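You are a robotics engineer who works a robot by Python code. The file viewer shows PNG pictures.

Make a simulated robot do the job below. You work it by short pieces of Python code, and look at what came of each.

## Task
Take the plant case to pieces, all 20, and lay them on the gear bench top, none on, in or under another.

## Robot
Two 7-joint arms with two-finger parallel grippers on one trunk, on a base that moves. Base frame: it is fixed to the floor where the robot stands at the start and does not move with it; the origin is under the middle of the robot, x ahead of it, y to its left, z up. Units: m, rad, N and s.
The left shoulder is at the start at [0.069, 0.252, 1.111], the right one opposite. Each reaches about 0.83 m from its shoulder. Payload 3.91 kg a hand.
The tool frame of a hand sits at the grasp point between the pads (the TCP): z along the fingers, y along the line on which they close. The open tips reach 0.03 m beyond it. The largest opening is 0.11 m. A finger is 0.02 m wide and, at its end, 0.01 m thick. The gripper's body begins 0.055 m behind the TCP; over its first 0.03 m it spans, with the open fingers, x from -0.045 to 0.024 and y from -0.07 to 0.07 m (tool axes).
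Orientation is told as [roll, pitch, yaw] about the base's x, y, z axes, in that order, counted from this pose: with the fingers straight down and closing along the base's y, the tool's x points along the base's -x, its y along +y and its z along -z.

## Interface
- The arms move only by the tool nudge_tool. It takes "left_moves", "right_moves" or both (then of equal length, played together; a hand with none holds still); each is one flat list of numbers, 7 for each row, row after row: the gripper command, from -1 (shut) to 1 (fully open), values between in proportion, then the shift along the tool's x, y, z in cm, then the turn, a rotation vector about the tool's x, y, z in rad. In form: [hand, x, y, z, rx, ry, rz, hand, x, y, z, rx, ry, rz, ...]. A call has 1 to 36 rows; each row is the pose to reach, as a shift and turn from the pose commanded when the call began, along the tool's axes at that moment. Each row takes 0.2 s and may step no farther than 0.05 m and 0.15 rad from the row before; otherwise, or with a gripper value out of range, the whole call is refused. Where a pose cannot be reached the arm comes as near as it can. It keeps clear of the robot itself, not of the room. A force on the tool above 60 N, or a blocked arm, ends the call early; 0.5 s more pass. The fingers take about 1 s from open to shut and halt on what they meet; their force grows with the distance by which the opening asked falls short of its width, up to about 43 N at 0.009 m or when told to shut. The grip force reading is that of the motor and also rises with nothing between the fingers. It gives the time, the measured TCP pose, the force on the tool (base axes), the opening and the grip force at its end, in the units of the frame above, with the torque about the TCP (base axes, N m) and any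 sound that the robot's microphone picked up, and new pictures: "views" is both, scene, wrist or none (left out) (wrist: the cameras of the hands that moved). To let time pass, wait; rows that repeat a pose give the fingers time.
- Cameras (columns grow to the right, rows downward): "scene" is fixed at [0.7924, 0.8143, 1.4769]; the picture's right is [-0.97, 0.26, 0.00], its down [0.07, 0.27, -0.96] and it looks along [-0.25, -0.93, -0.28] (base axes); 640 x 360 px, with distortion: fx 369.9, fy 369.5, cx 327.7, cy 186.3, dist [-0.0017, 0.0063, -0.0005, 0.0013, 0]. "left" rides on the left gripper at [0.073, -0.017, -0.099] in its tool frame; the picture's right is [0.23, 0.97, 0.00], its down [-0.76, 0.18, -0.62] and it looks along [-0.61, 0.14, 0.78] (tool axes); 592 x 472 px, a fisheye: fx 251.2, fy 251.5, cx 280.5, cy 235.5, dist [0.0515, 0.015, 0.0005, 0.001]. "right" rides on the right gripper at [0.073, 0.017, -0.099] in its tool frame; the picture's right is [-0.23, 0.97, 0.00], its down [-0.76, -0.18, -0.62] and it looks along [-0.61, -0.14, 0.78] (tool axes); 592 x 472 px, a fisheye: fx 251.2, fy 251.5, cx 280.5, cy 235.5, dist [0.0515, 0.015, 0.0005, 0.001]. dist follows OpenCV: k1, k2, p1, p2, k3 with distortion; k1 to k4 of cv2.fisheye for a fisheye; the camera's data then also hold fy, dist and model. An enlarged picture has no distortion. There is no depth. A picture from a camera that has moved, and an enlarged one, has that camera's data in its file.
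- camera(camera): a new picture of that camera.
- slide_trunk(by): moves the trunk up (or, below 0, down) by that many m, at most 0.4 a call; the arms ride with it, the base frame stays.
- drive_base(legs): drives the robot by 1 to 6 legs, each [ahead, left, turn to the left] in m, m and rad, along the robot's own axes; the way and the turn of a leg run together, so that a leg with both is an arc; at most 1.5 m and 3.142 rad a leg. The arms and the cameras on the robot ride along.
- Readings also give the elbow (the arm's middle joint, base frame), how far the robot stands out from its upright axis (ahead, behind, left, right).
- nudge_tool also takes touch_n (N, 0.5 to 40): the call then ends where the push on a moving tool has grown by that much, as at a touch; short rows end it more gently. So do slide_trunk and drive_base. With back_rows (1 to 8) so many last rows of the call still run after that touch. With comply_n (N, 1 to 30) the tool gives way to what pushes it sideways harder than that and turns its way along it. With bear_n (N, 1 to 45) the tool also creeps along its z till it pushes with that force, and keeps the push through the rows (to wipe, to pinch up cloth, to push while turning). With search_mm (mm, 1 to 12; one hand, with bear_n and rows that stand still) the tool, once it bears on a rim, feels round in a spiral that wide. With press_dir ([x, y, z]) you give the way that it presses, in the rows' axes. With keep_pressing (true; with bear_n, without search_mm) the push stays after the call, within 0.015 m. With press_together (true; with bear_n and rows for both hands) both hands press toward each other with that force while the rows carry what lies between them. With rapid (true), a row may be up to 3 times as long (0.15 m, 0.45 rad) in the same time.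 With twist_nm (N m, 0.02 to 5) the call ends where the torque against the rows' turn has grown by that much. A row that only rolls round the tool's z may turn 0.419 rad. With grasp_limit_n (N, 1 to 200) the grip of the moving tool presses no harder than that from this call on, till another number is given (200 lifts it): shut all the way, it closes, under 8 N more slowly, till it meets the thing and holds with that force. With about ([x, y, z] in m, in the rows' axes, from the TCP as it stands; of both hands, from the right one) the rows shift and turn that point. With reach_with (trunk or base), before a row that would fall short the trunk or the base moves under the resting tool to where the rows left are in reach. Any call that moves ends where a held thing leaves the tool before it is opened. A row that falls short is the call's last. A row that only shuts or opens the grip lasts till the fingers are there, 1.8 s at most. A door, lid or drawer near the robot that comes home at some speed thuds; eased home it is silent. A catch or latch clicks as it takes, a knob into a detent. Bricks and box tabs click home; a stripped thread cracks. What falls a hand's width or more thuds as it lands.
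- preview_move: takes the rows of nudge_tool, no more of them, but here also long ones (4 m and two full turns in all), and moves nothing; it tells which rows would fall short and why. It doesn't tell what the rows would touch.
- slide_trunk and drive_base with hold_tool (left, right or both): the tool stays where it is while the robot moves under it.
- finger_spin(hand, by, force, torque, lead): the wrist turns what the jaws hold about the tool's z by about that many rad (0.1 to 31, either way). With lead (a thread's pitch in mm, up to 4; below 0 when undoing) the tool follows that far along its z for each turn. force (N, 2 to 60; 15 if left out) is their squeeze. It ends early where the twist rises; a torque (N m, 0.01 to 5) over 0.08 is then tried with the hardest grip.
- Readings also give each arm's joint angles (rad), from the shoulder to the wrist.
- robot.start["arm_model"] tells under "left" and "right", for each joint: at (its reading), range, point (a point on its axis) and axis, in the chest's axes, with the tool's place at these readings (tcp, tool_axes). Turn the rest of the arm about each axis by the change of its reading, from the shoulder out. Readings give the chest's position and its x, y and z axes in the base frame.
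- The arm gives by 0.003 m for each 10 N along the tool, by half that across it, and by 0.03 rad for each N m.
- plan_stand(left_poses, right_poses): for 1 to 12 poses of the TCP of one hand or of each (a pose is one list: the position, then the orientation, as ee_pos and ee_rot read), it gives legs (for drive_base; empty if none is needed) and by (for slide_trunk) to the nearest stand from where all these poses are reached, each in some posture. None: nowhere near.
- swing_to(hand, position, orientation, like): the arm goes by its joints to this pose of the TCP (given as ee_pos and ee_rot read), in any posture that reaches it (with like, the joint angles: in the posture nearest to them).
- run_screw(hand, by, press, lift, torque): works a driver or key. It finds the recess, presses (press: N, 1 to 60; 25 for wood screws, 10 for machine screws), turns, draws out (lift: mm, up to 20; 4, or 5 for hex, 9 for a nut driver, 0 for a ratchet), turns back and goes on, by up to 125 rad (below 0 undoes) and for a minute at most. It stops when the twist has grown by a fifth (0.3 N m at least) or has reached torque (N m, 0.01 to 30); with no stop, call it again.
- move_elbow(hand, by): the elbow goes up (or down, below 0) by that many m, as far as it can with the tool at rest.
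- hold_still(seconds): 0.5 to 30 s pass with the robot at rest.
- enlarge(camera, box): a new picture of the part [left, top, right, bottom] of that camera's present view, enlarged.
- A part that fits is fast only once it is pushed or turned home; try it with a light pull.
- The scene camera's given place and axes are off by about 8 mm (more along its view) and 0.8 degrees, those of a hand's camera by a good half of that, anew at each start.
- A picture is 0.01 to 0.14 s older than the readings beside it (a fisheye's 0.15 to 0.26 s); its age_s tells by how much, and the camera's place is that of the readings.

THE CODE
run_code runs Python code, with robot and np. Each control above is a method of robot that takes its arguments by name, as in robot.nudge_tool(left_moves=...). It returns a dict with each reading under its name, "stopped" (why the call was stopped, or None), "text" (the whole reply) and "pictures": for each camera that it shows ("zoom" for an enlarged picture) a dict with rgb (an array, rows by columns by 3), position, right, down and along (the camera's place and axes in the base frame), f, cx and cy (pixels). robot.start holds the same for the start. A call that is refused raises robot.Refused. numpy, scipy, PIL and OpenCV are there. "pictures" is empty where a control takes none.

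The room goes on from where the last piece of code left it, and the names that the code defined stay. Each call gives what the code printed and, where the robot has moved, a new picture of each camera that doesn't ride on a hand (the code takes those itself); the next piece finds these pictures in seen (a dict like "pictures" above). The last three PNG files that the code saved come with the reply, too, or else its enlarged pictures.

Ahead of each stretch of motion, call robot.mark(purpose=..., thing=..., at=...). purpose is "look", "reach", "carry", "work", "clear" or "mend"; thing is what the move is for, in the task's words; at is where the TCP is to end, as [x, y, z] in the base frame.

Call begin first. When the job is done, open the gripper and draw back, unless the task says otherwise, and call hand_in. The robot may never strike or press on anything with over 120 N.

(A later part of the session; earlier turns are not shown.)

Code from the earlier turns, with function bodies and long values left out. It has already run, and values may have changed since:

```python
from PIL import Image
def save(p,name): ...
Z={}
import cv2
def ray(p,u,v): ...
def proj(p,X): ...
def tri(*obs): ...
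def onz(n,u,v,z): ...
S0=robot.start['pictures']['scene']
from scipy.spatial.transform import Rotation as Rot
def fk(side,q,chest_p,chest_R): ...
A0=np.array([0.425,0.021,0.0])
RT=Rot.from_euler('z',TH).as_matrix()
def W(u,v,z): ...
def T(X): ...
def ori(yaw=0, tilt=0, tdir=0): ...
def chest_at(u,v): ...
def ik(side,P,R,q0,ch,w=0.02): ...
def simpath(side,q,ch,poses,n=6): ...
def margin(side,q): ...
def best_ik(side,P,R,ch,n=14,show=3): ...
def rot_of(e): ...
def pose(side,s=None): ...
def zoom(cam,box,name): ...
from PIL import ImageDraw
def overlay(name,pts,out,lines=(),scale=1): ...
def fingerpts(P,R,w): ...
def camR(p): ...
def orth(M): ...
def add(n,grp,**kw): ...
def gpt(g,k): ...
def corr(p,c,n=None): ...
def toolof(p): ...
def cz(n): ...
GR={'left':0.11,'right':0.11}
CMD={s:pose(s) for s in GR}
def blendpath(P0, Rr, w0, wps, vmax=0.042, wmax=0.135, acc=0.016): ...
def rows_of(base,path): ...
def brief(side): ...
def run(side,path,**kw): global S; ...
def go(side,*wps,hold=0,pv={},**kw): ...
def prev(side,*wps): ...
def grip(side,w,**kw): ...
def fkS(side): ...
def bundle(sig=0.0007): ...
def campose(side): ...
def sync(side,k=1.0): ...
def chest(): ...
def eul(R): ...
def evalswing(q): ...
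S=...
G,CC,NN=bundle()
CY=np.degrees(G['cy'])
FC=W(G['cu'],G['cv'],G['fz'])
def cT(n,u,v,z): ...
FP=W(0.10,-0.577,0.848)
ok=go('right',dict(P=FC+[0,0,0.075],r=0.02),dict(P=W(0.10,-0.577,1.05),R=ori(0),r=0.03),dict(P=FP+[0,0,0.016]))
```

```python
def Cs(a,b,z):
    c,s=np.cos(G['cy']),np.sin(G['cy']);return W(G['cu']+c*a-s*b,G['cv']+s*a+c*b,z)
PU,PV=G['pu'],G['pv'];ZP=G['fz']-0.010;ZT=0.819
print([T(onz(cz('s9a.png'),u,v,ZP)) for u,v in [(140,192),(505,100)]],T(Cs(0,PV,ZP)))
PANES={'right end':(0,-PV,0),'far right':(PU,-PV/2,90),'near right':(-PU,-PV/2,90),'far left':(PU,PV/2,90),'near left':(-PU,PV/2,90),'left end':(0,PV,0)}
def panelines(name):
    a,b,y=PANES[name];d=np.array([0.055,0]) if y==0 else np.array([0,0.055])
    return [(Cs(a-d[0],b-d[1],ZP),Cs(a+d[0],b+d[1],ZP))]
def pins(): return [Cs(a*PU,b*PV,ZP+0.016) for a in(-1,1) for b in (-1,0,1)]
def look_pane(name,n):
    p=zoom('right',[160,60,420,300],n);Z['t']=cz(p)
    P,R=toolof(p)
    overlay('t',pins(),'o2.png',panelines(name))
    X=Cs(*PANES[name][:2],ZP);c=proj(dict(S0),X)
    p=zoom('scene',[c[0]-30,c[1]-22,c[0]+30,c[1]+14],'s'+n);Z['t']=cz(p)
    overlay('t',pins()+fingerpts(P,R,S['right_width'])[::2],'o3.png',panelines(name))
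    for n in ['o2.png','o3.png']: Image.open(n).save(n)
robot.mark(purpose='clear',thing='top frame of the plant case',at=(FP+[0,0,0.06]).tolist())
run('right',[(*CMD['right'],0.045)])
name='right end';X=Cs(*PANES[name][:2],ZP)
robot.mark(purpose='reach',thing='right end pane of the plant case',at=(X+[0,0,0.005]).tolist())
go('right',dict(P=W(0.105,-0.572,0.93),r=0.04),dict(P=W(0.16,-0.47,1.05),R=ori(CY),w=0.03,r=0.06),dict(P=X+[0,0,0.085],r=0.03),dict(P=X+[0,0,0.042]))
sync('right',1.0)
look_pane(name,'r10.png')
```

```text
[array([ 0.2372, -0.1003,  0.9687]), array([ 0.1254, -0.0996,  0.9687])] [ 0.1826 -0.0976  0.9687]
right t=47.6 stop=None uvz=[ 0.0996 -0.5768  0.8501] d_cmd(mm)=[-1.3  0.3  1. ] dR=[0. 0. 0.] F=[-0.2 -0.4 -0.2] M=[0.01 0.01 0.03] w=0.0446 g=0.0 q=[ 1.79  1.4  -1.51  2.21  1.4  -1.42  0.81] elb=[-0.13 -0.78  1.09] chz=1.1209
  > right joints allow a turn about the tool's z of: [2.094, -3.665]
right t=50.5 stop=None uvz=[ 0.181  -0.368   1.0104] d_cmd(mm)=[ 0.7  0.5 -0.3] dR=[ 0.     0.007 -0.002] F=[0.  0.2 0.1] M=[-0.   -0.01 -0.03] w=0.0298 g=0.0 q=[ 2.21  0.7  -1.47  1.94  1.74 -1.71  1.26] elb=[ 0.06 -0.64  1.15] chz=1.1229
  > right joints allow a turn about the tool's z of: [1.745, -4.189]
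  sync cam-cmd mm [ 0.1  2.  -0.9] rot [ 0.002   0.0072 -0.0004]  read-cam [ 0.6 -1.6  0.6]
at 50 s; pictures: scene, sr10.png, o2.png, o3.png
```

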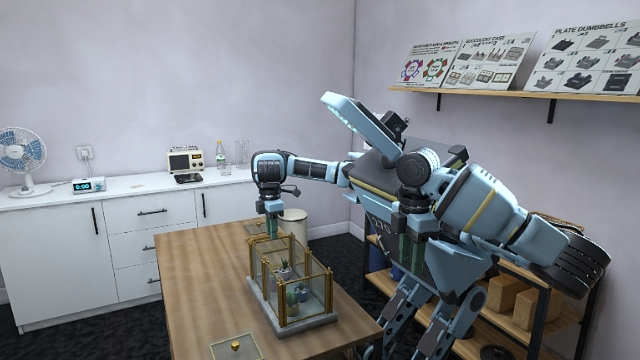

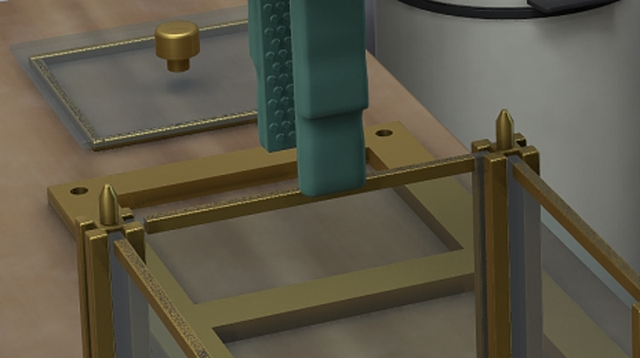

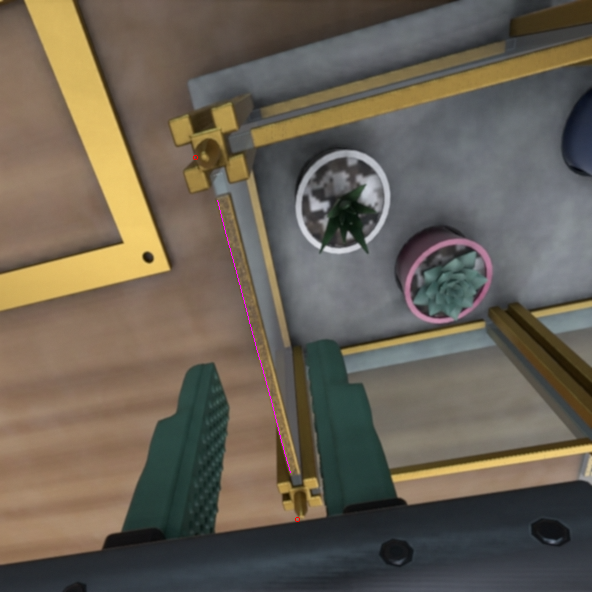

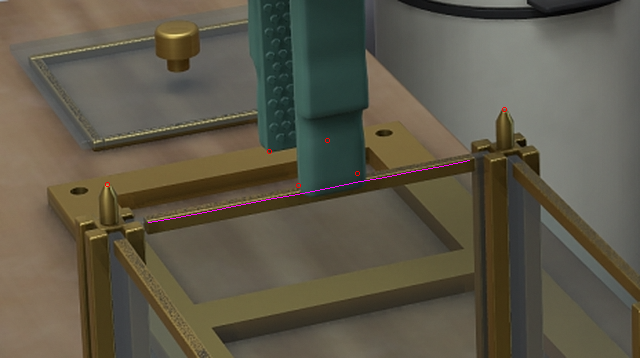

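```python
a=onz(cz('r10.png'),225,197,ZP);b=onz(cz('r10.png'),294,473,ZP);print(T(a),T(b),T(X),T(CMD['right'][0]))
X=(a+b)/2;X[2]=ZP
go('right',dict(P=X+[0,0,0.005],R=ori(CY),w=0.018,v=0.02))
sync('right',0.0)
grip('right',0.0,grasp_limit_n=20)
robot.mark(purpose='carry',thing='right end pane of the plant case',at=W(0.385,-0.81,0.893).tolist())
go('right',dict(P=X+[0,0,0.045],v=0.01),touch_n=12)
p=zoom('scene',[235,205,335,305],'s11.png')
p=zoom('right',[160,60,420,300],'r11.png')
```

```text
[ 0.1249 -0.3655  0.9687] [ 0.2361 -0.3674  0.9687] [ 0.1802 -0.3684  0.9687] [ 0.1803 -0.3664  1.0098]
right t=51.5 stop=None uvz=[ 0.1796 -0.3678  0.9748] d_cmd(mm)=[-0.9 -1.3  1.1] dR=[-0.004  0.     0.004] F=[-0.6 -0.3 -0.9] M=[-0.01  0.02  0.  ] w=0.0178 g=0.1 q=[ 2.15  0.71 -1.52  1.97  1.67 -1.65  1.26] elb=[ 0.05 -0.65  1.14] chz=1.1241
  > right joints allow a turn about the tool's z of: [1.745, -4.189]
  sync cam-cmd mm [-1.3 -1.   1. ] rot [-0.0048 -0.0014  0.0052]  read-cam [ 0.4 -0.3  0.1]
right t=53.1 stop=None uvz=[ 0.1795 -0.3676  0.9748] d_cmd(mm)=[-1.  -1.1  1.1] dR=[-0.004  0.     0.004] F=[-0.2 -1.   0.3] M=[-0.02  0.02 -0.05] w=0.0037 g=22.2 q=[ 2.15  0.71 -1.52  1.97  1.67 -1.65  1.26] elb=[ 0.05 -0.65  1.14] chz=1.1241
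  > right joints allow a turn about the tool's z of: [1.745, -4.189]
right t=55.2 stop=None uvz=[ 0.1811 -0.3681  1.0149] d_cmd(mm)=[ 0.6 -1.7  1.2] dR=[-0.004  0.     0.004] F=[-0.   0.3 -0.3] M=[ 0.02 -0.   -0.02] w=0.0035 g=21.3 q=[ 2.21  0.7  -1.47  1.94  1.74 -1.72  1.25] elb=[ 0.06 -0.64  1.16] chz=1.1241
  > right joints allow a turn about the tool's z of: [1.745, -4.189]
at 55 s; pictures: scene, s11.png, r11.png
```

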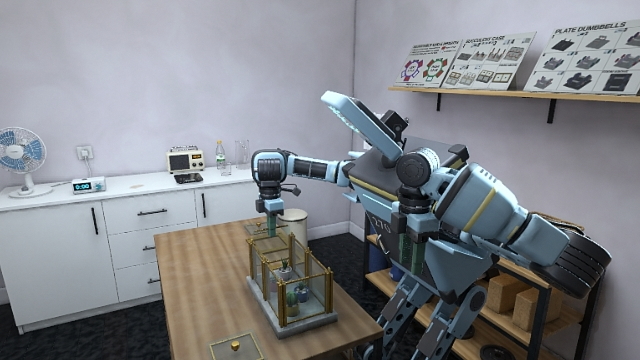

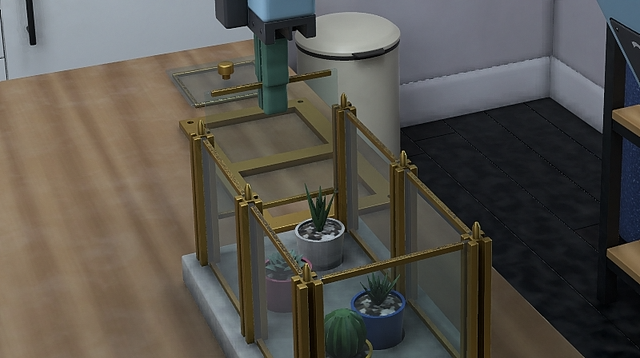

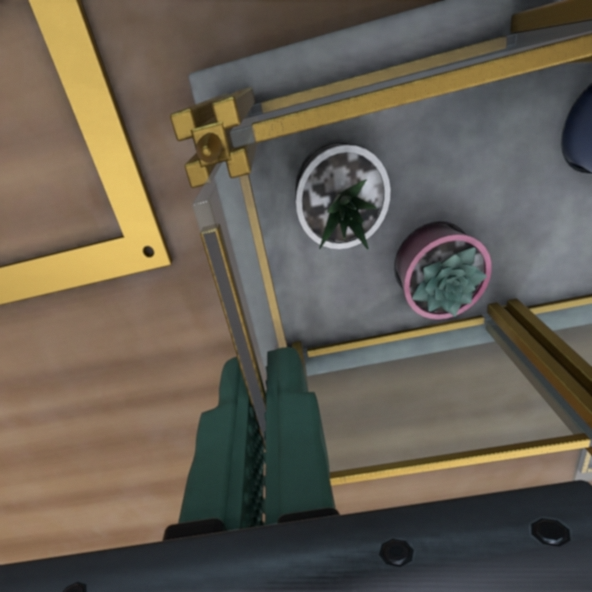

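```python
def boxpts(xs,ys,zs,n=4): return np.array([[x,y,z] for x in np.linspace(*xs,n) for y in np.linspace(*ys,n) for z in np.linspace(*zs,n)])
def handpts(w):
    return np.vstack([boxpts((-0.01,0.01),(s*w/2,s*(w/2+0.01)),(0.005,0.03),2) for s in(-1,1)]+[boxpts((-0.011,0.011),(s*w/2,s*(w/2+0.015)),(-0.055,0.005),3) for s in(-1,1)]+
      [boxpts((-0.045,0.024),(-0.07,0.07),(-0.11,-0.055),5),boxpts((0.05,0.105),(-0.005,0.045),(-0.135,-0.085),3),boxpts((-0.045,0.045),(-0.045,0.045),(-0.23,-0.11),3)])
OB={'base':((0.093,0.270),(-0.389,-0.077),(0.8,0.843)),'lidL':((0.32,0.436),(-0.145,-0.028),(0.8,0.826)),'knobL':((0.368,0.388),(-0.097,-0.077),(0.8,0.847)),
    'lidR':((0.032,0.148),(-0.878,-0.762),(0.8,0.826)),'knobR':((0.08,0.10),(-0.83,-0.81),(0.8,0.847)),'frame':((0.021,0.18),(-0.724,-0.43),(0.8,0.829)),'table':((0,0.516),(-0.957,0.006),(0.5,ZT))}
POSTS={f'{"near" if a<0 else "far"} {["right","middle","left"][b+1]}':(a*PU,b*PV) for a in(-1,1) for b in(-1,0,1)}
for k,(a,b) in POSTS.items():
    c=T(Cs(a,b,0));OB['post '+k]=((c[0]-0.01,c[0]+0.01),(c[1]-0.01,c[1]+0.01),(0.84,0.985))
for k,(a,b,y) in PANES.items():
    c=T(Cs(a,b,0));d=(0.06,0.003) if y==0 else (0.003,0.06);OB['pane '+k]=((c[0]-d[0],c[0]+d[0]),(c[1]-d[1],c[1]+d[1]),(0.84,0.969))
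def clear(path,held=None,skip=0,top=5,ign=()):
    res={}
    for i,(P,R,w) in enumerate(path):
        if i<skip: continue
        for nm,pts in [('hand',handpts(w))]+([('held',held)] if held is not None else []):
            Q=((P+pts@R.T)-A0)@RT
            for k,b in OB.items():
                if k in ign: continue
                b=np.array(b);d=np.linalg.norm(np.maximum(0,np.maximum(b[:,0]-Q,Q-b[:,1])),axis=1).min()
                if (nm,k) not in res or d<res[nm,k][0]: res[nm,k]=(round(float(d),3),i)
    print(len(path),'rows; nearest:',sorted([(v[0],k,v[1]) for k,v in res.items()])[:top])
def plan(side,*wps,w0=None,**pv): return blendpath(*CMD[side],GR[side] if w0 is None else w0,wps,**pv)
def prevp(side,path):
    path=path[::int(np.ceil(len(path)/35))]+[path[-1]]
    t=robot.preview_move(**{side+'_moves':rows_of(CMD[side],path)})['text'];print('preview:',t);return t.startswith('every row')
PANEPTS=boxpts((-0.0635,0.0635),(-0.0025,0.0025),(0.005,0.131),7)
TILT=56;th=np.radians(90-TILT);RL=ori(90,TILT)
def laypose(ufar,v,gap=0.001): return W(ufar-0.131*np.cos(th),v,ZT+0.002+gap+0.131*np.sin(th))
del OB['pane right end']
LP=laypose(0.488,-0.812);print(T(LP))
path=plan('right',dict(P=X+[0,0,0.175],v=0.025,r=0.025),dict(P=W(0.215,-0.46,1.135),R=ori(15,8),r=0.04),dict(P=LP+[0,0,0.07],R=RL,r=0.04),dict(P=LP+[0,0,0.012]))
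clear(path,PANEPTS,skip=6)
if prevp('right',path):
    run('right',path);sync('right',0.0)
    p=zoom('scene',[150,190,270,270],'s12.png')
    p=zoom('right',[100,20,480,330],'r12.png')
```

```text
[ 0.3794 -0.812   0.8953]
22 rows; nearest: [(0.013, ('held', 'table'), 21), (0.038, ('held', 'post far right'), 6), (0.052, ('held', 'post near right'), 6), (0.061, ('hand', 'table'), 21), (0.062, ('held', 'pane far right'), 6)]
preview: every row is in reach
right t=59.9 stop=None uvz=[ 0.3808 -0.8141  0.9099] d_cmd(mm)=[ 1.4 -2.1  2.6] dR=[-0.004 -0.003  0.003] F=[ 0.1  0.2 -1. ] M=[ 0.05  0.04 -0.01] w=0.0035 g=22.0 q=[ 1.85  1.22 -1.57  1.12  1.81 -0.38 -1.83] elb=[-0.07 -0.76  1.08] chz=1.1233
  > right joints allow a turn about the tool's z of: [5.411, -1.222]
  sync cam-cmd mm [ 1.8 -1.5  1.9] rot [-0.0052 -0.0026  0.0037]  read-cam [-0.4 -0.6  0.7]
at 60 s; pictures: scene, s12.png, r12.png
```

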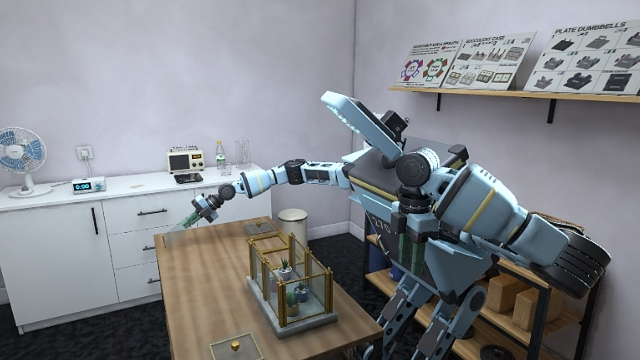

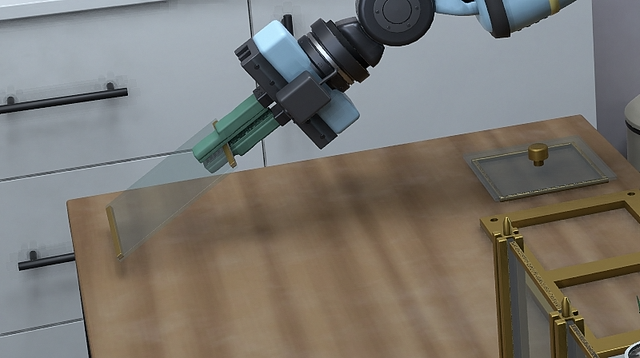

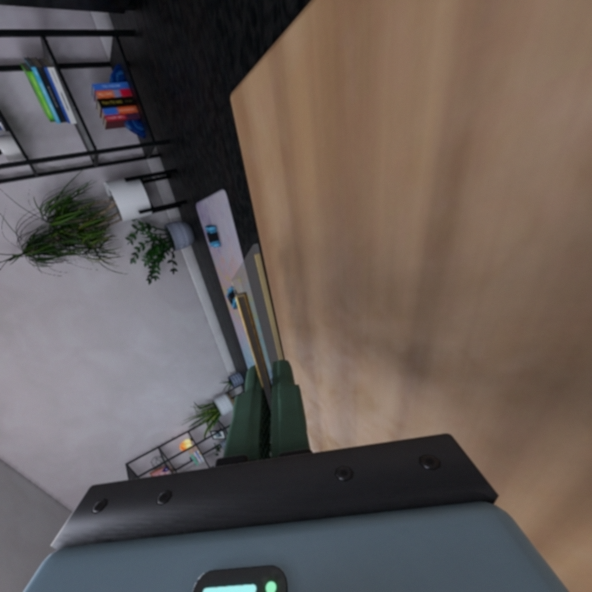

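```python
print('table corner',cT('r12.png',231,96,ZT),cT('r12.png',245,170,ZT),cT('s12.png',67,201,ZT),T(tri((cz('r12.png'),231,96),(cz('s12.png'),67,201))[0]))
t=tri((cz('r12.png'),257,254),(cz('s12.png'),109,208));print('trim end',T(t[0]),t[1])
P,R=toolof(Z['r12.png']);print('in tool',R.T@(t[0]-P), 'pred',T(P+R@np.array([0.055,0,0.128])))
```

```text
table corner [ 0.5102 -0.9572  0.819 ] [ 0.5124 -0.9206  0.819 ] [ 0.5194 -0.9561  0.819 ] [ 0.5186 -0.96    0.8158]
trim end [ 0.4861 -0.8687  0.8397] [0.0002, 0.0002]
in tool [ 0.05527281 -0.00037233  0.12580778] pred [ 0.4877 -0.8685  0.8382]
at 60 s; pictures: none, as the robot has not moved
```

```python
def sync(side,k=0.8,quiet=False):
    P,R=campose(side);Pr,Rr=pose(side);Pc,Rc=CMD[side]
    Pm=(P+Pr)/2;e=(Rot.from_matrix(R@Rc.T).as_rotvec()+Rot.from_matrix(Rr@Rc.T).as_rotvec())/2
    if not quiet: print('  sync meas-cmd mm',(RT.T@(Pm-Pc)*1000).round(1),'rot',(RT.T@e).round(4),' read-cam',(RT.T@(Pr-P)*1000).round(1))
    CMD[side]=(Pc+k*(Pm-Pc),Rot.from_rotvec(e*k).as_matrix()@Rc)
sync('right')
LP=laypose(0.485,-0.812,0.0005)
go('right',dict(P=LP,R=RL,v=0.006))
sync('right',0)
grip('right',0.11)
p=zoom('scene',[150,200,240,260],'s13.png')
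p=zoom('right',[130,120,450,330],'r13.png')
```

```text
sync meas-cmd mm [ 1.6 -1.8  2.3] rot [-0.0046 -0.0026  0.0032]  read-cam [-0.4 -0.6  0.7]
right t=60.9 stop=None uvz=[ 0.3753 -0.8129  0.8951] d_cmd(mm)=[-1.1 -0.9  0.3] dR=[-0.005 -0.001  0.004] F=[-0.6  0.3 -1.4] M=[-0.02  0.02  0.01] w=0.0035 g=21.3 q=[ 1.82  1.22 -1.57  1.13  1.81 -0.35 -1.84] elb=[-0.08 -0.75  1.08] chz=1.1233
  > right joints allow a turn about the tool's z of: [5.411, -1.222]
  sync meas-cmd mm [-0.4 -0.4  0.5] rot [-0.0061 -0.0008  0.0037]  read-cam [-1.5 -0.9 -0.4]
right t=62.1 stop=None uvz=[ 0.3754 -0.8129  0.8956] d_cmd(mm)=[-1.  -0.9  0.8] dR=[ 0.002 -0.007  0.002] F=[-0.1 -0.3  0.1] M=[-0.03 -0.01 -0.04] w=0.1101 g=0.0 q=[ 1.81  1.22 -1.56  1.13  1.83 -0.35 -1.84] elb=[-0.07 -0.76  1.08] chz=1.1233
  > right joints allow a turn about the tool's z of: [5.411, -1.222]
at 62 s; pictures: scene, s13.png, r13.png
```

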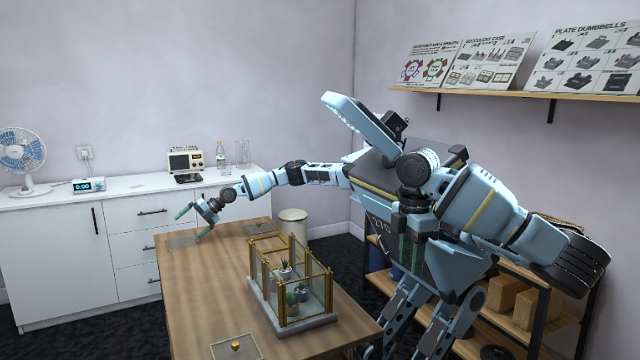

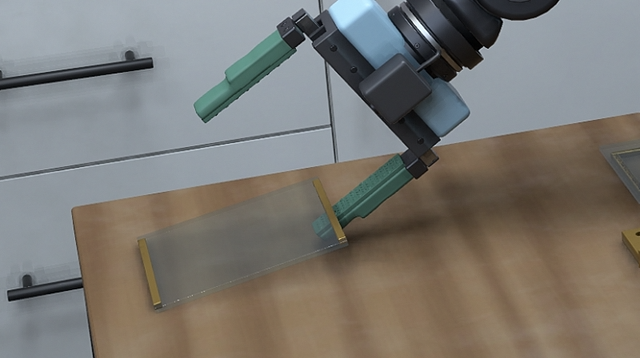

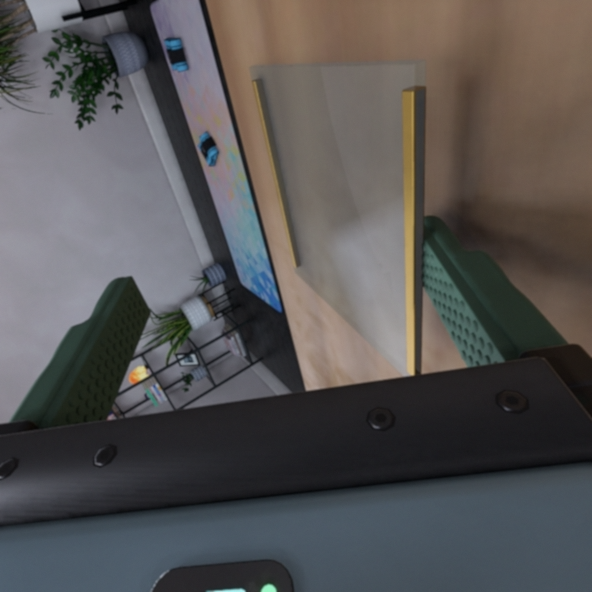

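```python
UH=RT@np.array([1.,0,0]);VH=RT@np.array([0,1.,0]);ZH=np.array([0,0,1.])
robot.mark(purpose='clear',thing='right end pane of the plant case',at=(LP-0.04*UH+0.04*ZH).tolist())
P=CMD['right'][0]
go('right',dict(P=P-0.024*UH-0.001*ZH,v=0.006,r=0.004),dict(P=P-0.04*UH+0.04*ZH))
p=zoom('scene',[150,200,240,260],'s14.png')
p=zoom('right',[130,120,450,330],'r14.png')
```

```text
right t=63.9 stop=None uvz=[ 0.3339 -0.8118  0.9343] d_cmd(mm)=[-2.5  0.2 -0.5] dR=[ 0.    -0.005  0.002] F=[-0.2  0.8  0.3] M=[ 0.02 -0.   -0.01] w=0.1101 g=0.2 q=[ 1.88  1.38 -1.56  1.36  1.63 -0.41 -1.64] elb=[-0.12 -0.78  1.1 ] chz=1.1233
  > right joints allow a turn about the tool's z of: [4.538, -1.396]
at 64 s; pictures: scene, s14.png, r14.png
```

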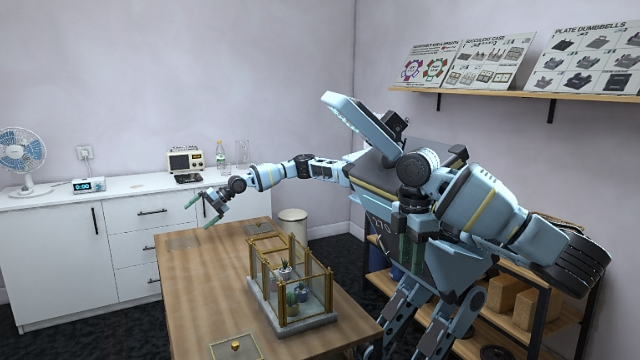

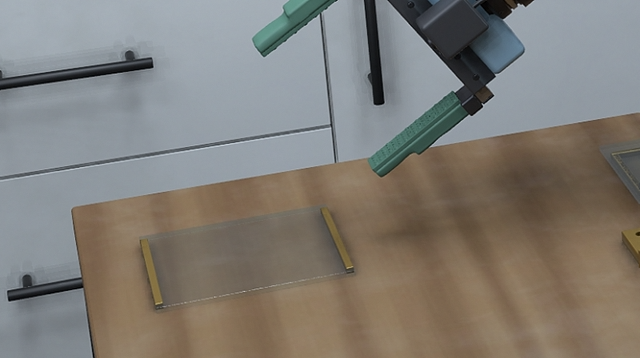

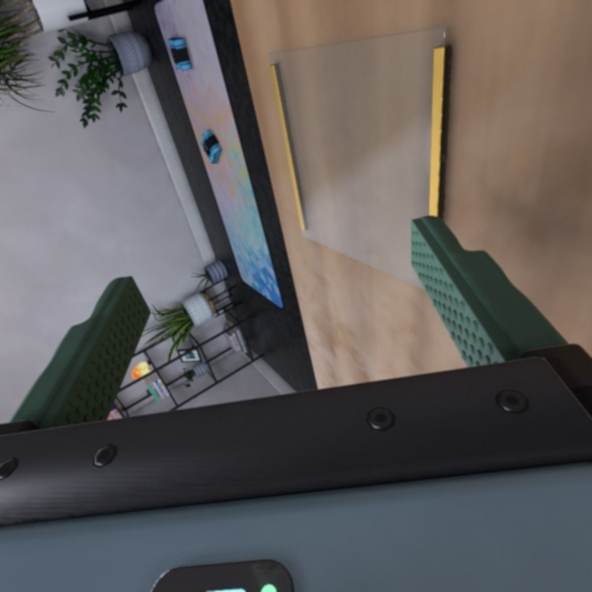

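```python
def ortho(p,C,half=0.08,res=3600,yaw=0):
    # top view of the level plane through C, as the robot sees the bench: up=+u, left=+v
    n=int(2*half*res);g=(np.arange(n)-(n-1)/2)/res
    X=C+(-g)[:,None,None]*UH+(-g)[None,:,None]*VH
    d=X-p['position'];c=np.stack([d@p['right'],d@p['down'],d@p['along']],-1)
    mx=p['cx']+p['f']*c[...,0]/c[...,2];my=p['cy']+p['f']*c[...,1]/c[...,2]
    im=Image.fromarray(cv2.remap(p['rgb'],mx.astype('f4'),my.astype('f4'),cv2.INTER_CUBIC));dr=ImageDraw.Draw(im);m=(n-1)/2
    for k in range(0,n,12):
        dr.line([(m,k),(m,k+4)],fill=(255,0,255));dr.line([(k,m),(k+4,m)],fill=(255,0,255))
    return im
def look_top(X,n,side='right',half=0.075,res=4000):
    p0=robot.camera(camera=side)['pictures'][side];p0['cam']=side
    c=np.array([proj(cz(p0),X+a*half*0.85*UH+b*half*0.85*VH) for a,b in[(1,0),(-1,0),(0,1),(0,-1)]])
    lo=np.maximum(c.min(0)-10,0);hi=np.minimum(c.max(0)+10,[592,472])
    p=zoom(side,[lo[0],lo[1],hi[0],hi[1]],n);ortho(cz(p),X,half,res).save('o_'+n)
def reach_pane(name,pre=[]):
    X=Cs(*PANES[name][:2],ZP);R=ori(CY+PANES[name][2])
    robot.mark(purpose='reach',thing=name+' pane of the plant case',at=(X+[0,0,0.005]).tolist())
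    c=T(X);mid=W(c[0]*0.7+0.07,-0.47,1.055)
    path=plan('right',*pre,dict(P=mid,R=ori(CY+PANES[name][2]*0.9+9,8),w=0.03,r=0.08),dict(P=X+[0,0,0.085],R=R,r=0.035),dict(P=X+[0,0,0.042]))
    clear(path,skip=6 if pre else 0)
    if prevp('right',path):
        run('right',path);sync('right',0.0);look_top(X,'p.png')
        print('model',T(X),'tool by camera',T(toolof(Z['p.png'])[0]))
    return X
X=reach_pane('far right')
```

```text
16 rows; nearest: [(0.017, ('hand', 'pane far right'), 15), (0.039, ('hand', 'post far right'), 12), (0.048, ('hand', 'post far middle'), 15), (0.05, ('hand', 'table'), 0), (0.067, ('hand', 'pane far left'), 15)]
preview: every row is in reach
right t=67.5 stop=None uvz=[ 0.2472 -0.3003  1.0138] d_cmd(mm)=[-1.4  1.1  3.1] dR=[ 0.001 -0.004  0.004] F=[0.7 0.5 0.2] M=[-0.02 -0.02 -0.02] w=0.042 g=0.2 q=[ 2.29  0.44 -1.58  1.58  1.76 -1.64 -0.42] elb=[ 0.09 -0.57  1.17] chz=1.1194
  > right joints allow a turn about the tool's z of: [3.491, -2.618]
  sync meas-cmd mm [-1.2  0.8  2.8] rot [ 0.0018 -0.0033  0.0042]  read-cam [-0.3  0.6  0.6]
model [ 0.2485 -0.3013  0.9687] tool by camera [ 0.2462 -0.3017  1.0125]
at 68 s; pictures: scene, p.png, o_p.png
```

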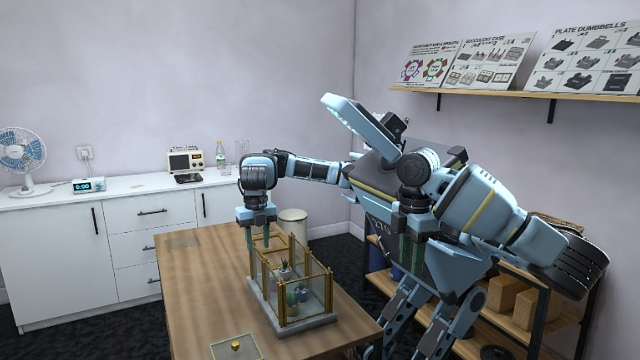

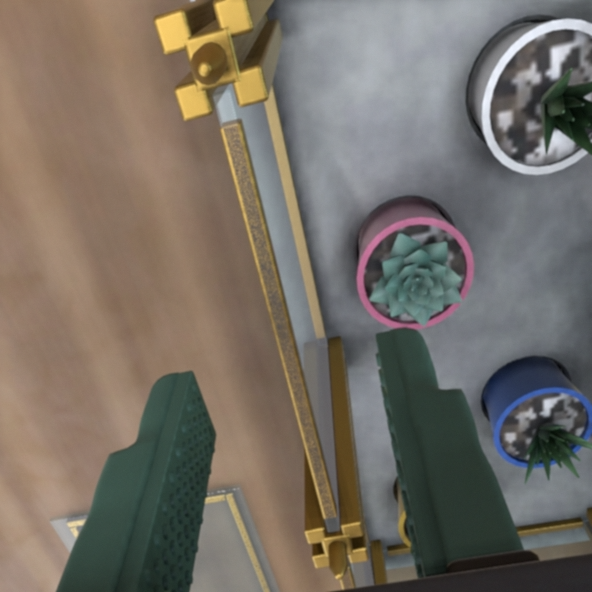

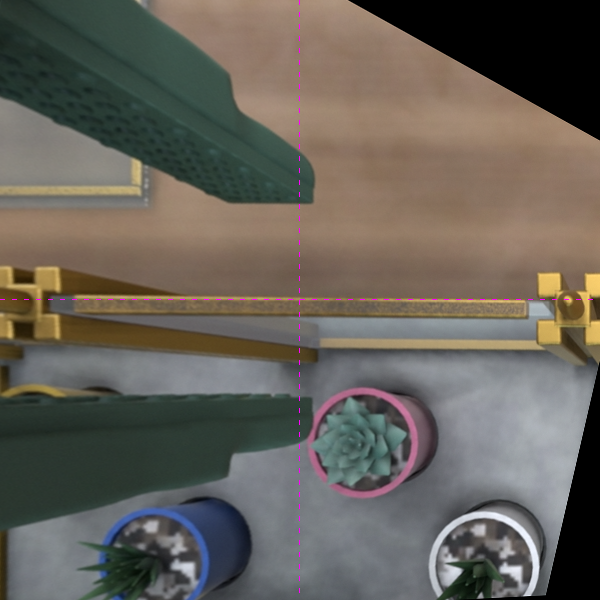

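```python
def relsync(side,n='p.png'):
    Pc,Rc=CMD[side];P,R=toolof(Z[n]);Rr=pose(side)[1]
    e=(Rot.from_matrix(R@Rc.T).as_rotvec()+Rot.from_matrix(Rr@Rc.T).as_rotvec())/2
    CMD[side]=(P,Rot.from_rotvec(e*0.7).as_matrix()@Rc)
def take_pane(name,X,ufar,v,dyaw=0):
    relsync('right');R=ori(CY+PANES[name][2]+dyaw)
    if not go('right',dict(P=X+[0,0,0.0045],R=R,w=0.018,v=0.02)): return
    grip('right',0.0,grasp_limit_n=20)
    F=RT.T@np.array(S['right_ft_force'])
    if not(0.001<S['right_width']<0.007) or np.abs(F).max()>6: print('CHECK GRIP');return
    OB.pop('pane '+name,None);LP=laypose(ufar,v,0.0005)
    robot.mark(purpose='carry',thing=name+' pane of the plant case',at=LP.tolist())
    c=T(X);y=PANES[name][2]
    path=plan('right',dict(P=X+[0,0,0.03],v=0.012,r=0.005),dict(P=X+[0,0,0.175],v=0.025,r=0.022),dict(P=W(0.5*c[0]+0.5*T(LP)[0],-0.455,1.145),R=ori(y+(90-y)*(0.2 if c[1]<-0.25 else 0.75),8),r=0.05),dict(P=LP+[0,0,0.075],R=RL,r=0.04),dict(P=LP+[0,0,0.012]))
    clear(path,PANEPTS,skip=10)
    if not prevp('right',path): return
    if not run('right',path): return
    sync('right')
    if not go('right',dict(P=LP,R=RL,v=0.006)): return
    grip('right',0.11)
    OB['laid '+name]=((ufar-0.127,ufar),(v-0.064,v+0.064),(0.8,ZT+0.005))
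    c=proj(dict(S0),W(ufar-0.08,v,0.85));zoom('scene',[c[0]-60,c[1]-40,c[0]+60,c[1]+30],'s.png');zoom('right',[130,120,450,330],'r.png')
    return LP
OB['laid right end']=((0.358,0.485),(-0.876,-0.748),(0.8,ZT+0.005))
LP=take_pane('far right',X-0.0017*UH,0.485,-0.652)
```

```text
right t=68.7 stop=None uvz=[ 0.2488 -0.3009  0.9737] d_cmd(mm)=[1.9 0.4 0.5] dR=[ 0.001 -0.    -0.003] F=[ 0.6  0.1 -0.1] M=[ 0.01 -0.01  0.01] w=0.018 g=0.1 q=[ 2.22  0.45 -1.6   1.61  1.7  -1.59 -0.4 ] elb=[ 0.09 -0.57  1.15] chz=1.1194
  > right joints allow a turn about the tool's z of: [3.491, -2.618]
right t=70.1 stop=None uvz=[ 0.2482 -0.3007  0.9725] d_cmd(mm)=[ 1.4  0.7 -0.7] dR=[ 0.001  0.001 -0.002] F=[-1.4  0.7 -0.7] M=[0.   0.   0.05] w=0.0034 g=22.4 q=[ 2.22  0.45 -1.6   1.61  1.7  -1.59 -0.4 ] elb=[ 0.09 -0.57  1.15] chz=1.1194
  > right joints allow a turn about the tool's z of: [3.491, -2.618]
21 rows; nearest: [(0.012, ('held', 'table'), 20), (0.033, ('held', 'laid right end'), 20), (0.054, ('held', 'post far right'), 10), (0.06, ('hand', 'table'), 20), (0.104, ('hand', 'laid right end'), 20)]
preview: every row is in reach
right t=74.7 stop=None uvz=[ 0.3766 -0.6525  0.9053] d_cmd(mm)=[ 0.2 -0.5 -1.5] dR=[ 0.001  0.    -0.001] F=[ 1.  -0.7 -1.1] M=[-0.    0.04  0.02] w=0.0034 g=22.4 q=[ 1.92  1.19 -1.66  1.62  0.74 -0.54 -0.63] elb=[-0.07 -0.75  1.09] chz=1.1207
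  > right joints allow a turn about the tool's z of: [5.934, -2.967]
  sync meas-cmd mm [ 0.7 -0.4 -1. ] rot [ 0.0004  0.0001 -0.0019]  read-cam [-1.1 -0.  -0.8]
right t=75.6 stop=None uvz=[ 0.3768 -0.652   0.8947] d_cmd(mm)=[ 0.4  0.  -0.1] dR=[ 0.001  0.    -0.001] F=[ 0.2  0.3 -1.3] M=[-0.02 -0.01 -0.01] w=0.0034 g=21.8 q=[ 1.89  1.18 -1.66  1.61  0.71 -0.52 -0.6 ] elb=[-0.06 -0.75  1.08] chz=1.1207
  > right joints allow a turn about the tool's z of: [5.934, -3.142]
right t=76.8 stop=None uvz=[ 0.3764 -0.6516  0.8948] d_cmd(mm)=[-0.   0.4  0. ] dR=[ 0.001  0.    -0.001] F=[ 0.2 -0.6 -0.3] M=[-0.01 -0.03  0.01] w=0.1093 g=0.1 q=[ 1.89  1.18 -1.65  1.61  0.7  -0.52 -0.6 ] elb=[-0.06 -0.75  1.08] chz=1.1207
  > right joints allow a turn about the tool's z of: [5.934, -3.142]
at 77 s; pictures: scene, s.png, r.png
```

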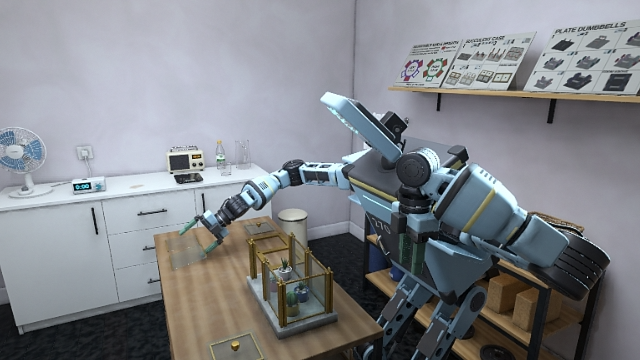

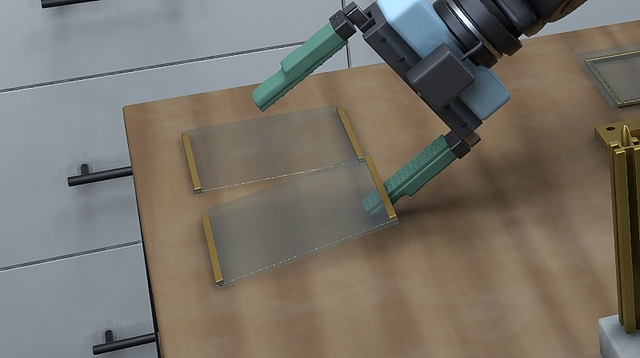

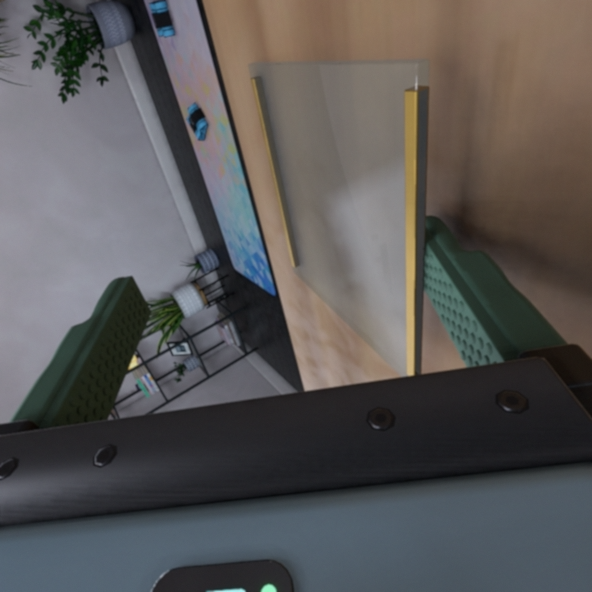

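```python
def slide_out(name):
    P=CMD['right'][0]
    robot.mark(purpose='clear',thing=name+' pane of the plant case',at=(P-0.035*UH+0.035*ZH).tolist())
    go('right',dict(P=P-0.024*UH-0.001*ZH,v=0.006,r=0.004),dict(P=P-0.035*UH+0.035*ZH))
slide_out('far right')
X=reach_pane('far left')
```

```text
right t=78.7 stop=None uvz=[ 0.3423 -0.6507  0.931 ] d_cmd(mm)=[0.9 1.3 1.2] dR=[ 0.     0.002 -0.001] F=[-0.2 -0.7 -0.5] M=[-0.    0.03  0.  ] w=0.1093 g=0.1 q=[ 1.93  1.3  -1.62  1.78  0.75 -0.61 -0.64] elb=[-0.1  -0.77  1.09] chz=1.1207
  > right joints allow a turn about the tool's z of: [3.84, -2.793]
17 rows; nearest: [(0.017, ('hand', 'pane far left'), 16), (0.038, ('hand', 'post far right'), 9), (0.039, ('hand', 'post far middle'), 12), (0.047, ('hand', 'table'), 0), (0.048, ('hand', 'post far left'), 16)]
preview: every row is in reach
right t=82.6 stop=None uvz=[ 0.2495 -0.1644  1.0121] d_cmd(mm)=[-0.3  1.6  1.4] dR=[-0.001  0.005 -0.003] F=[ 0.4  0.2 -0.5] M=[ 0.01 -0.02  0.01] w=0.0348 g=0.1 q=[ 2.27  0.05 -1.57  1.26  1.75 -1.64 -0.35] elb=[ 0.12 -0.44  1.18] chz=1.1209
  > right joints allow a turn about the tool's z of: [3.665, -2.618]
  sync meas-cmd mm [-0.5  1.2  0.4] rot [ 0.      0.0055 -0.0031]  read-cam [0.4 0.8 1.9]
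model [ 0.2497 -0.1659  0.9687] tool by camera [ 0.249  -0.1652  1.0102]
at 83 s; pictures: scene, p.png, o_p.png
```

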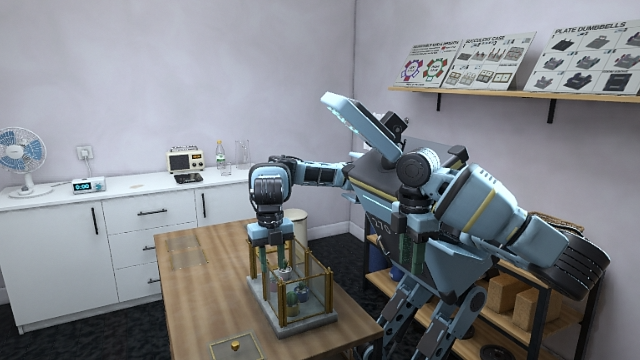

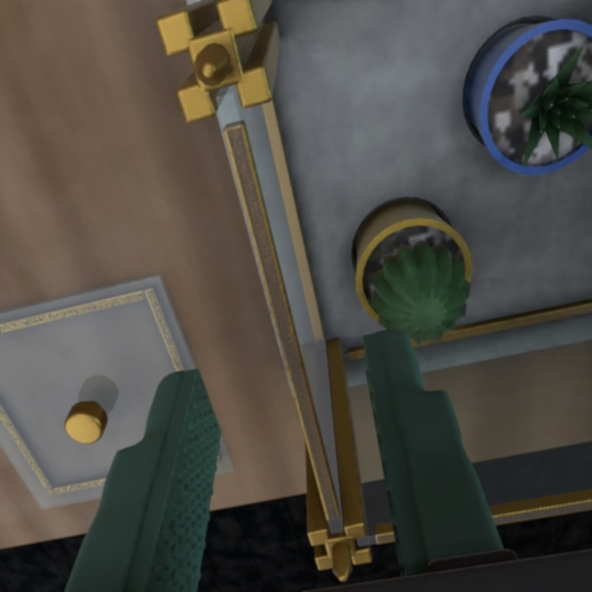

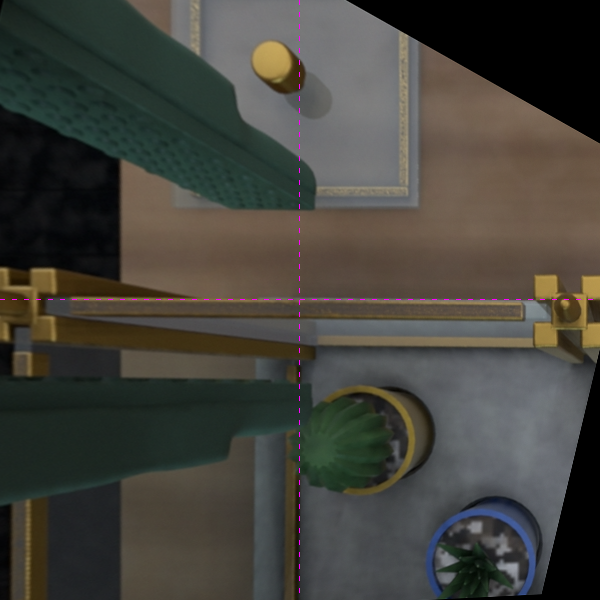

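```python
LP=take_pane('far left',X-0.0021*UH+0.0006*VH,0.485,-0.492)
```

```text
right t=83.6 stop=None uvz=[ 0.2483 -0.165   0.9741] d_cmd(mm)=[0.7 0.3 0.9] dR=[-0.006 -0.002  0.002] F=[-0.1 -0.3 -0.1] M=[-0.02  0.02 -0.04] w=0.0185 g=0.0 q=[ 2.21  0.06 -1.6   1.3   1.7  -1.59 -0.33] elb=[ 0.12 -0.45  1.16] chz=1.1209
  > right joints allow a turn about the tool's z of: [3.316, -2.618]
right t=84.5 stop=None uvz=[ 0.2482 -0.1651  0.9741] d_cmd(mm)=[0.6 0.2 0.9] dR=[-0.006 -0.001  0.002] F=[-0.2  0.  -0.4] M=[-0.01  0.04  0.01] w=0.0033 g=41.0 q=[ 2.21  0.06 -1.6   1.3   1.7  -1.59 -0.33] elb=[ 0.12 -0.44  1.16] chz=1.1209
  > right joints allow a turn about the tool's z of: [3.316, -2.618]
24 rows; nearest: [(0.012, ('held', 'table'), 23), (0.033, ('held', 'laid far right'), 23), (0.033, ('held', 'post far middle'), 10), (0.04, ('held', 'post far right'), 11), (0.06, ('hand', 'table'), 23)]
preview: every row is in reach
right t=89.7 stop=None uvz=[ 0.3801 -0.4924  0.9092] d_cmd(mm)=[ 3.7 -0.4  2.4] dR=[0.002 0.003 0.001] F=[ 0.4  0.1 -0.7] M=[ 0.03  0.06 -0.01] w=0.0035 g=22.1 q=[ 1.93  0.94 -1.66  1.8   0.49 -0.9  -0.27] elb=[ 0.01 -0.7   1.07] chz=1.1189
  > right joints allow a turn about the tool's z of: [4.887, -3.316]
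  sync meas-cmd mm [ 3.4 -0.5  2.3] rot [ 0.0025  0.0035 -0.0005]  read-cam [0.8 0.1 0.4]
right t=90.6 stop=None uvz=[ 0.3763 -0.4904  0.8941] d_cmd(mm)=[-0.1  1.6 -0.7] dR=[-0.004 -0.003 -0.001] F=[ 0.  -0.3 -1.2] M=[ 0.02  0.04 -0.01] w=0.0035 g=22.5 q=[ 1.9   0.94 -1.65  1.8   0.44 -0.89 -0.24] elb=[ 0.   -0.7   1.06] chz=1.1189
  > right joints allow a turn about the tool's z of: [5.061, -3.491]
right t=91.8 stop=None uvz=[ 0.3762 -0.4906  0.894 ] d_cmd(mm)=[-0.2  1.4 -0.8] dR=[-0.004 -0.003 -0.002] F=[ 0.3  0.6 -0.3] M=[-0.04 -0.02  0.02] w=0.1095 g=0.5 q=[ 1.9   0.94 -1.65  1.8   0.44 -0.89 -0.24] elb=[ 0.   -0.7   1.06] chz=1.119
  > right joints allow a turn about the tool's z of: [5.061, -3.491]
at 92 s; pictures: scene, s.png, r.png
```

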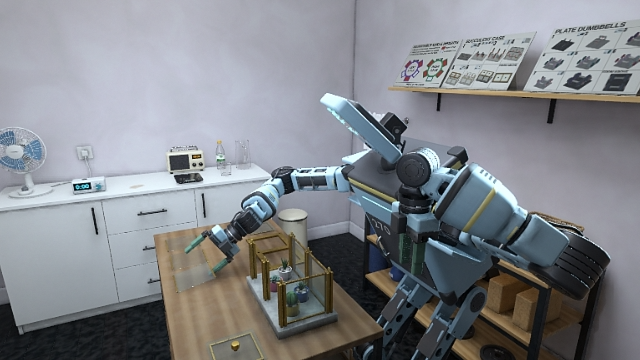

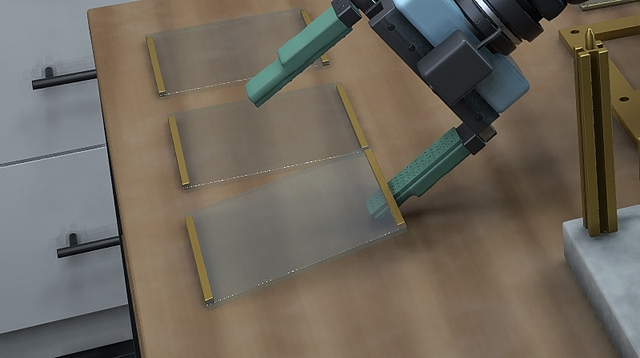

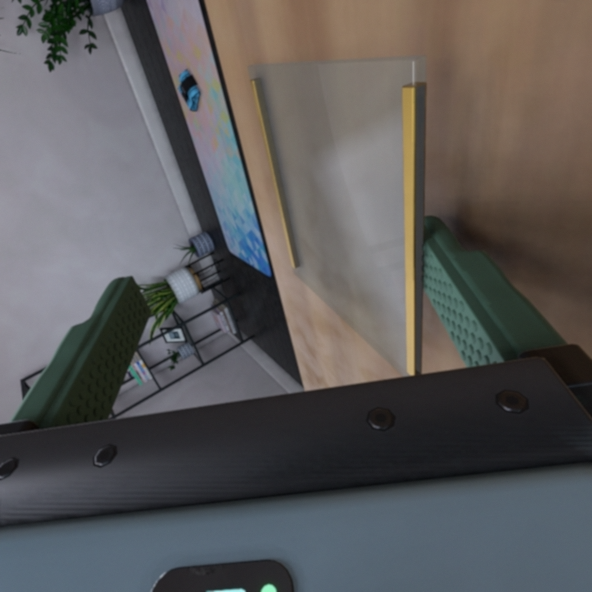

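```python
slide_out('far left')
def reach_pane(name):
    X=Cs(*PANES[name][:2],ZP);R=ori(CY+PANES[name][2])
    robot.mark(purpose='reach',thing=name+' pane of the plant case',at=(X+[0,0,0.005]).tolist())
    c=T(X);c0=T(CMD['right'][0]);mid=W(0.5*c[0]+0.5*c0[0],max(-0.47,c0[1]+0.02),1.06)
    path=plan('right',dict(P=mid,R=ori(CY+PANES[name][2]*0.6+36,15),w=0.03,r=0.08),dict(P=X+[0,0,0.085],R=R,r=0.035),dict(P=X+[0,0,0.042]))
    clear(path)
    if prevp('right',path):
        run('right',path);sync('right',0.0);look_top(X,'p.png')
        print('model',T(X),'tool by camera',T(toolof(Z['p.png'])[0]))
    return X
X=reach_pane('left end')
```

```text
right t=93.6 stop=None uvz=[ 0.3408 -0.4918  0.9288] d_cmd(mm)=[-0.6  0.2 -1. ] dR=[-0.003 -0.001  0.001] F=[-0.1  0.2  0.5] M=[-0.01  0.02  0.  ] w=0.1094 g=0.0 q=[ 1.93  1.02 -1.63  1.97  0.48 -0.99 -0.25] elb=[-0.02 -0.72  1.08] chz=1.1204
  > right joints allow a turn about the tool's z of: [4.887, -3.316]
21 rows; nearest: [(0.017, ('hand', 'pane left end'), 20), (0.032, ('hand', 'post far right'), 4), (0.044, ('hand', 'post far middle'), 14), (0.045, ('hand', 'table'), 0), (0.048, ('hand', 'post far left'), 20)]
preview: every row is in reach
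right t=98.2 stop=None uvz=[ 0.1816 -0.097   1.0087] d_cmd(mm)=[-1.   0.7 -2. ] dR=[-0.003 -0.004 -0.002] F=[0.4 0.3 0.3] M=[-0.02 -0.04 -0.03] w=0.0305 g=0.0 q=[ 2.18 -0.09 -1.44  1.35  1.64 -1.72  1.46] elb=[ 0.11 -0.4   1.15] chz=1.1241
  > right joints allow a turn about the tool's z of: [1.571, -4.363]
  sync meas-cmd mm [-1.3  0.8 -3.1] rot [-0.0035 -0.0042 -0.0008]  read-cam [ 0.5 -0.3  2.2]
model [ 0.1826 -0.0976  0.9687] tool by camera [ 0.1811 -0.0967  1.0065]
at 98 s; pictures: scene, p.png, o_p.png
```

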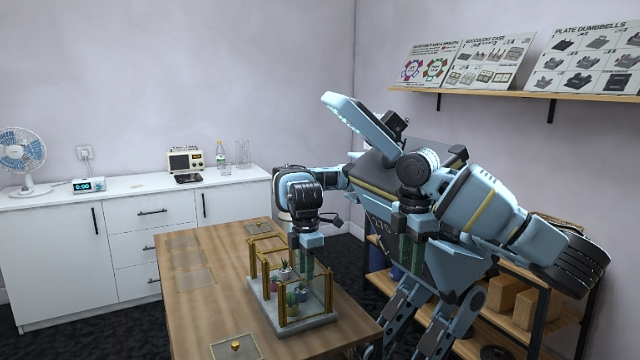

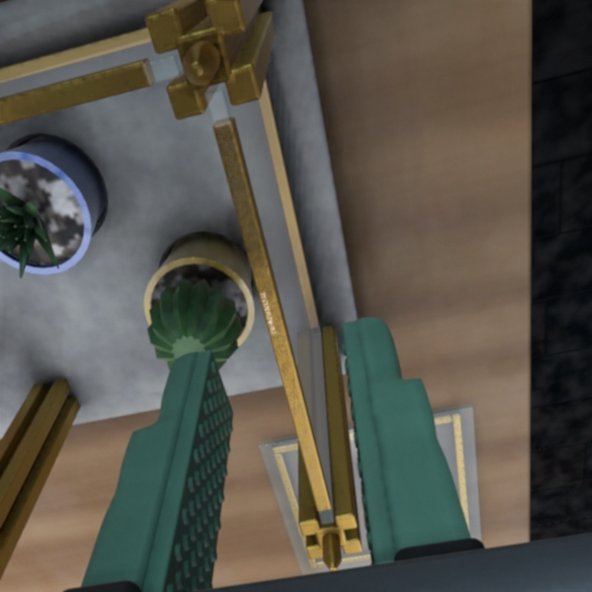

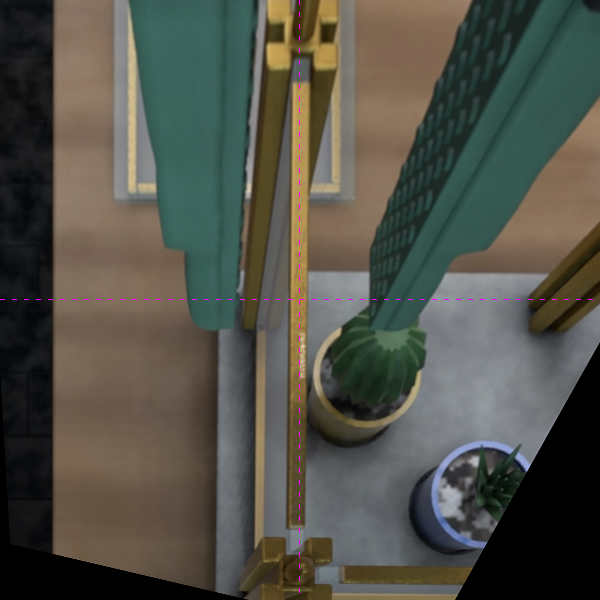

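```python
LP=take_pane('left end',X+0.0003*VH-0.0015*ZH,0.336,-0.812,dyaw=-0.2)
```

```text
right t=99.2 stop=None uvz=[ 0.1822 -0.0991  0.9738] d_cmd(mm)=[-0.5 -1.8  2.1] dR=[ 0.003 -0.007  0.005] F=[0.1 0.4 0.3] M=[0.04 0.01 0.02] w=0.0184 g=0.1 q=[ 2.14 -0.07 -1.5   1.38  1.62 -1.64  1.46] elb=[ 0.12 -0.4   1.14] chz=1.1231
  > right joints allow a turn about the tool's z of: [1.571, -4.363]
right t=100.1 stop=None uvz=[ 0.1824 -0.0993  0.9738] d_cmd(mm)=[-0.2 -2.   2.1] dR=[ 0.005 -0.002  0.004] F=[0.  0.  0.6] M=[-0.    0.03 -0.02] w=0.0031 g=42.3 q=[ 2.14 -0.07 -1.5   1.38  1.62 -1.64  1.46] elb=[ 0.12 -0.4   1.14] chz=1.1232
  > right joints allow a turn about the tool's z of: [1.571, -4.363]
29 rows; nearest: [(0.012, ('held', 'table'), 28), (0.024, ('held', 'laid right end'), 28), (0.028, ('held', 'post near middle'), 10), (0.03, ('held', 'post far middle'), 11), (0.032, ('held', 'post far right'), 15)]
preview: every row is in reach
right t=106.5 stop=None uvz=[ 0.2283 -0.8118  0.9081] d_cmd(mm)=[0.9 0.2 1.3] dR=[-0.002 -0.004  0.001] F=[ 0.1 -0.3  0.2] M=[0.01 0.11 0.02] w=0.0033 g=22.5 q=[ 2.01  1.69 -1.79  1.7   1.5  -0.3  -1.53] elb=[-0.22 -0.79  1.1 ] chz=1.1174
  > right joints allow a turn about the tool's z of: [4.538, -1.396]
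  sync meas-cmd mm [ 1.  -0.3  1.6] rot [-0.0019 -0.0036  0.0012]  read-cam [-0.1  0.9 -0.4]
right t=107.4 stop=None uvz=[ 0.2292 -0.8122  0.8952] d_cmd(mm)=[ 1.8 -0.2  0.4] dR=[-0.002 -0.001  0.002] F=[-0.2  0.1 -0.1] M=[-0.    0.04  0.04] w=0.0033 g=22.7 q=[ 1.99  1.68 -1.81  1.7   1.48 -0.26 -1.51] elb=[-0.22 -0.79  1.1 ] chz=1.1179
  > right joints allow a turn about the tool's z of: [4.538, -1.396]
right t=108.6 stop=None uvz=[ 0.2292 -0.8123  0.895 ] d_cmd(mm)=[ 1.8 -0.3  0.2] dR=[-0.001  0.001  0.001] F=[-0.2 -0.4  0. ] M=[0.   0.02 0.02] w=0.1101 g=0.2 q=[ 1.99  1.68 -1.81  1.7   1.49 -0.26 -1.51] elb=[-0.22 -0.79  1.1 ] chz=1.1179
  > right joints allow a turn about the tool's z of: [4.538, -1.396]
at 109 s; pictures: scene, s.png, r.png
```

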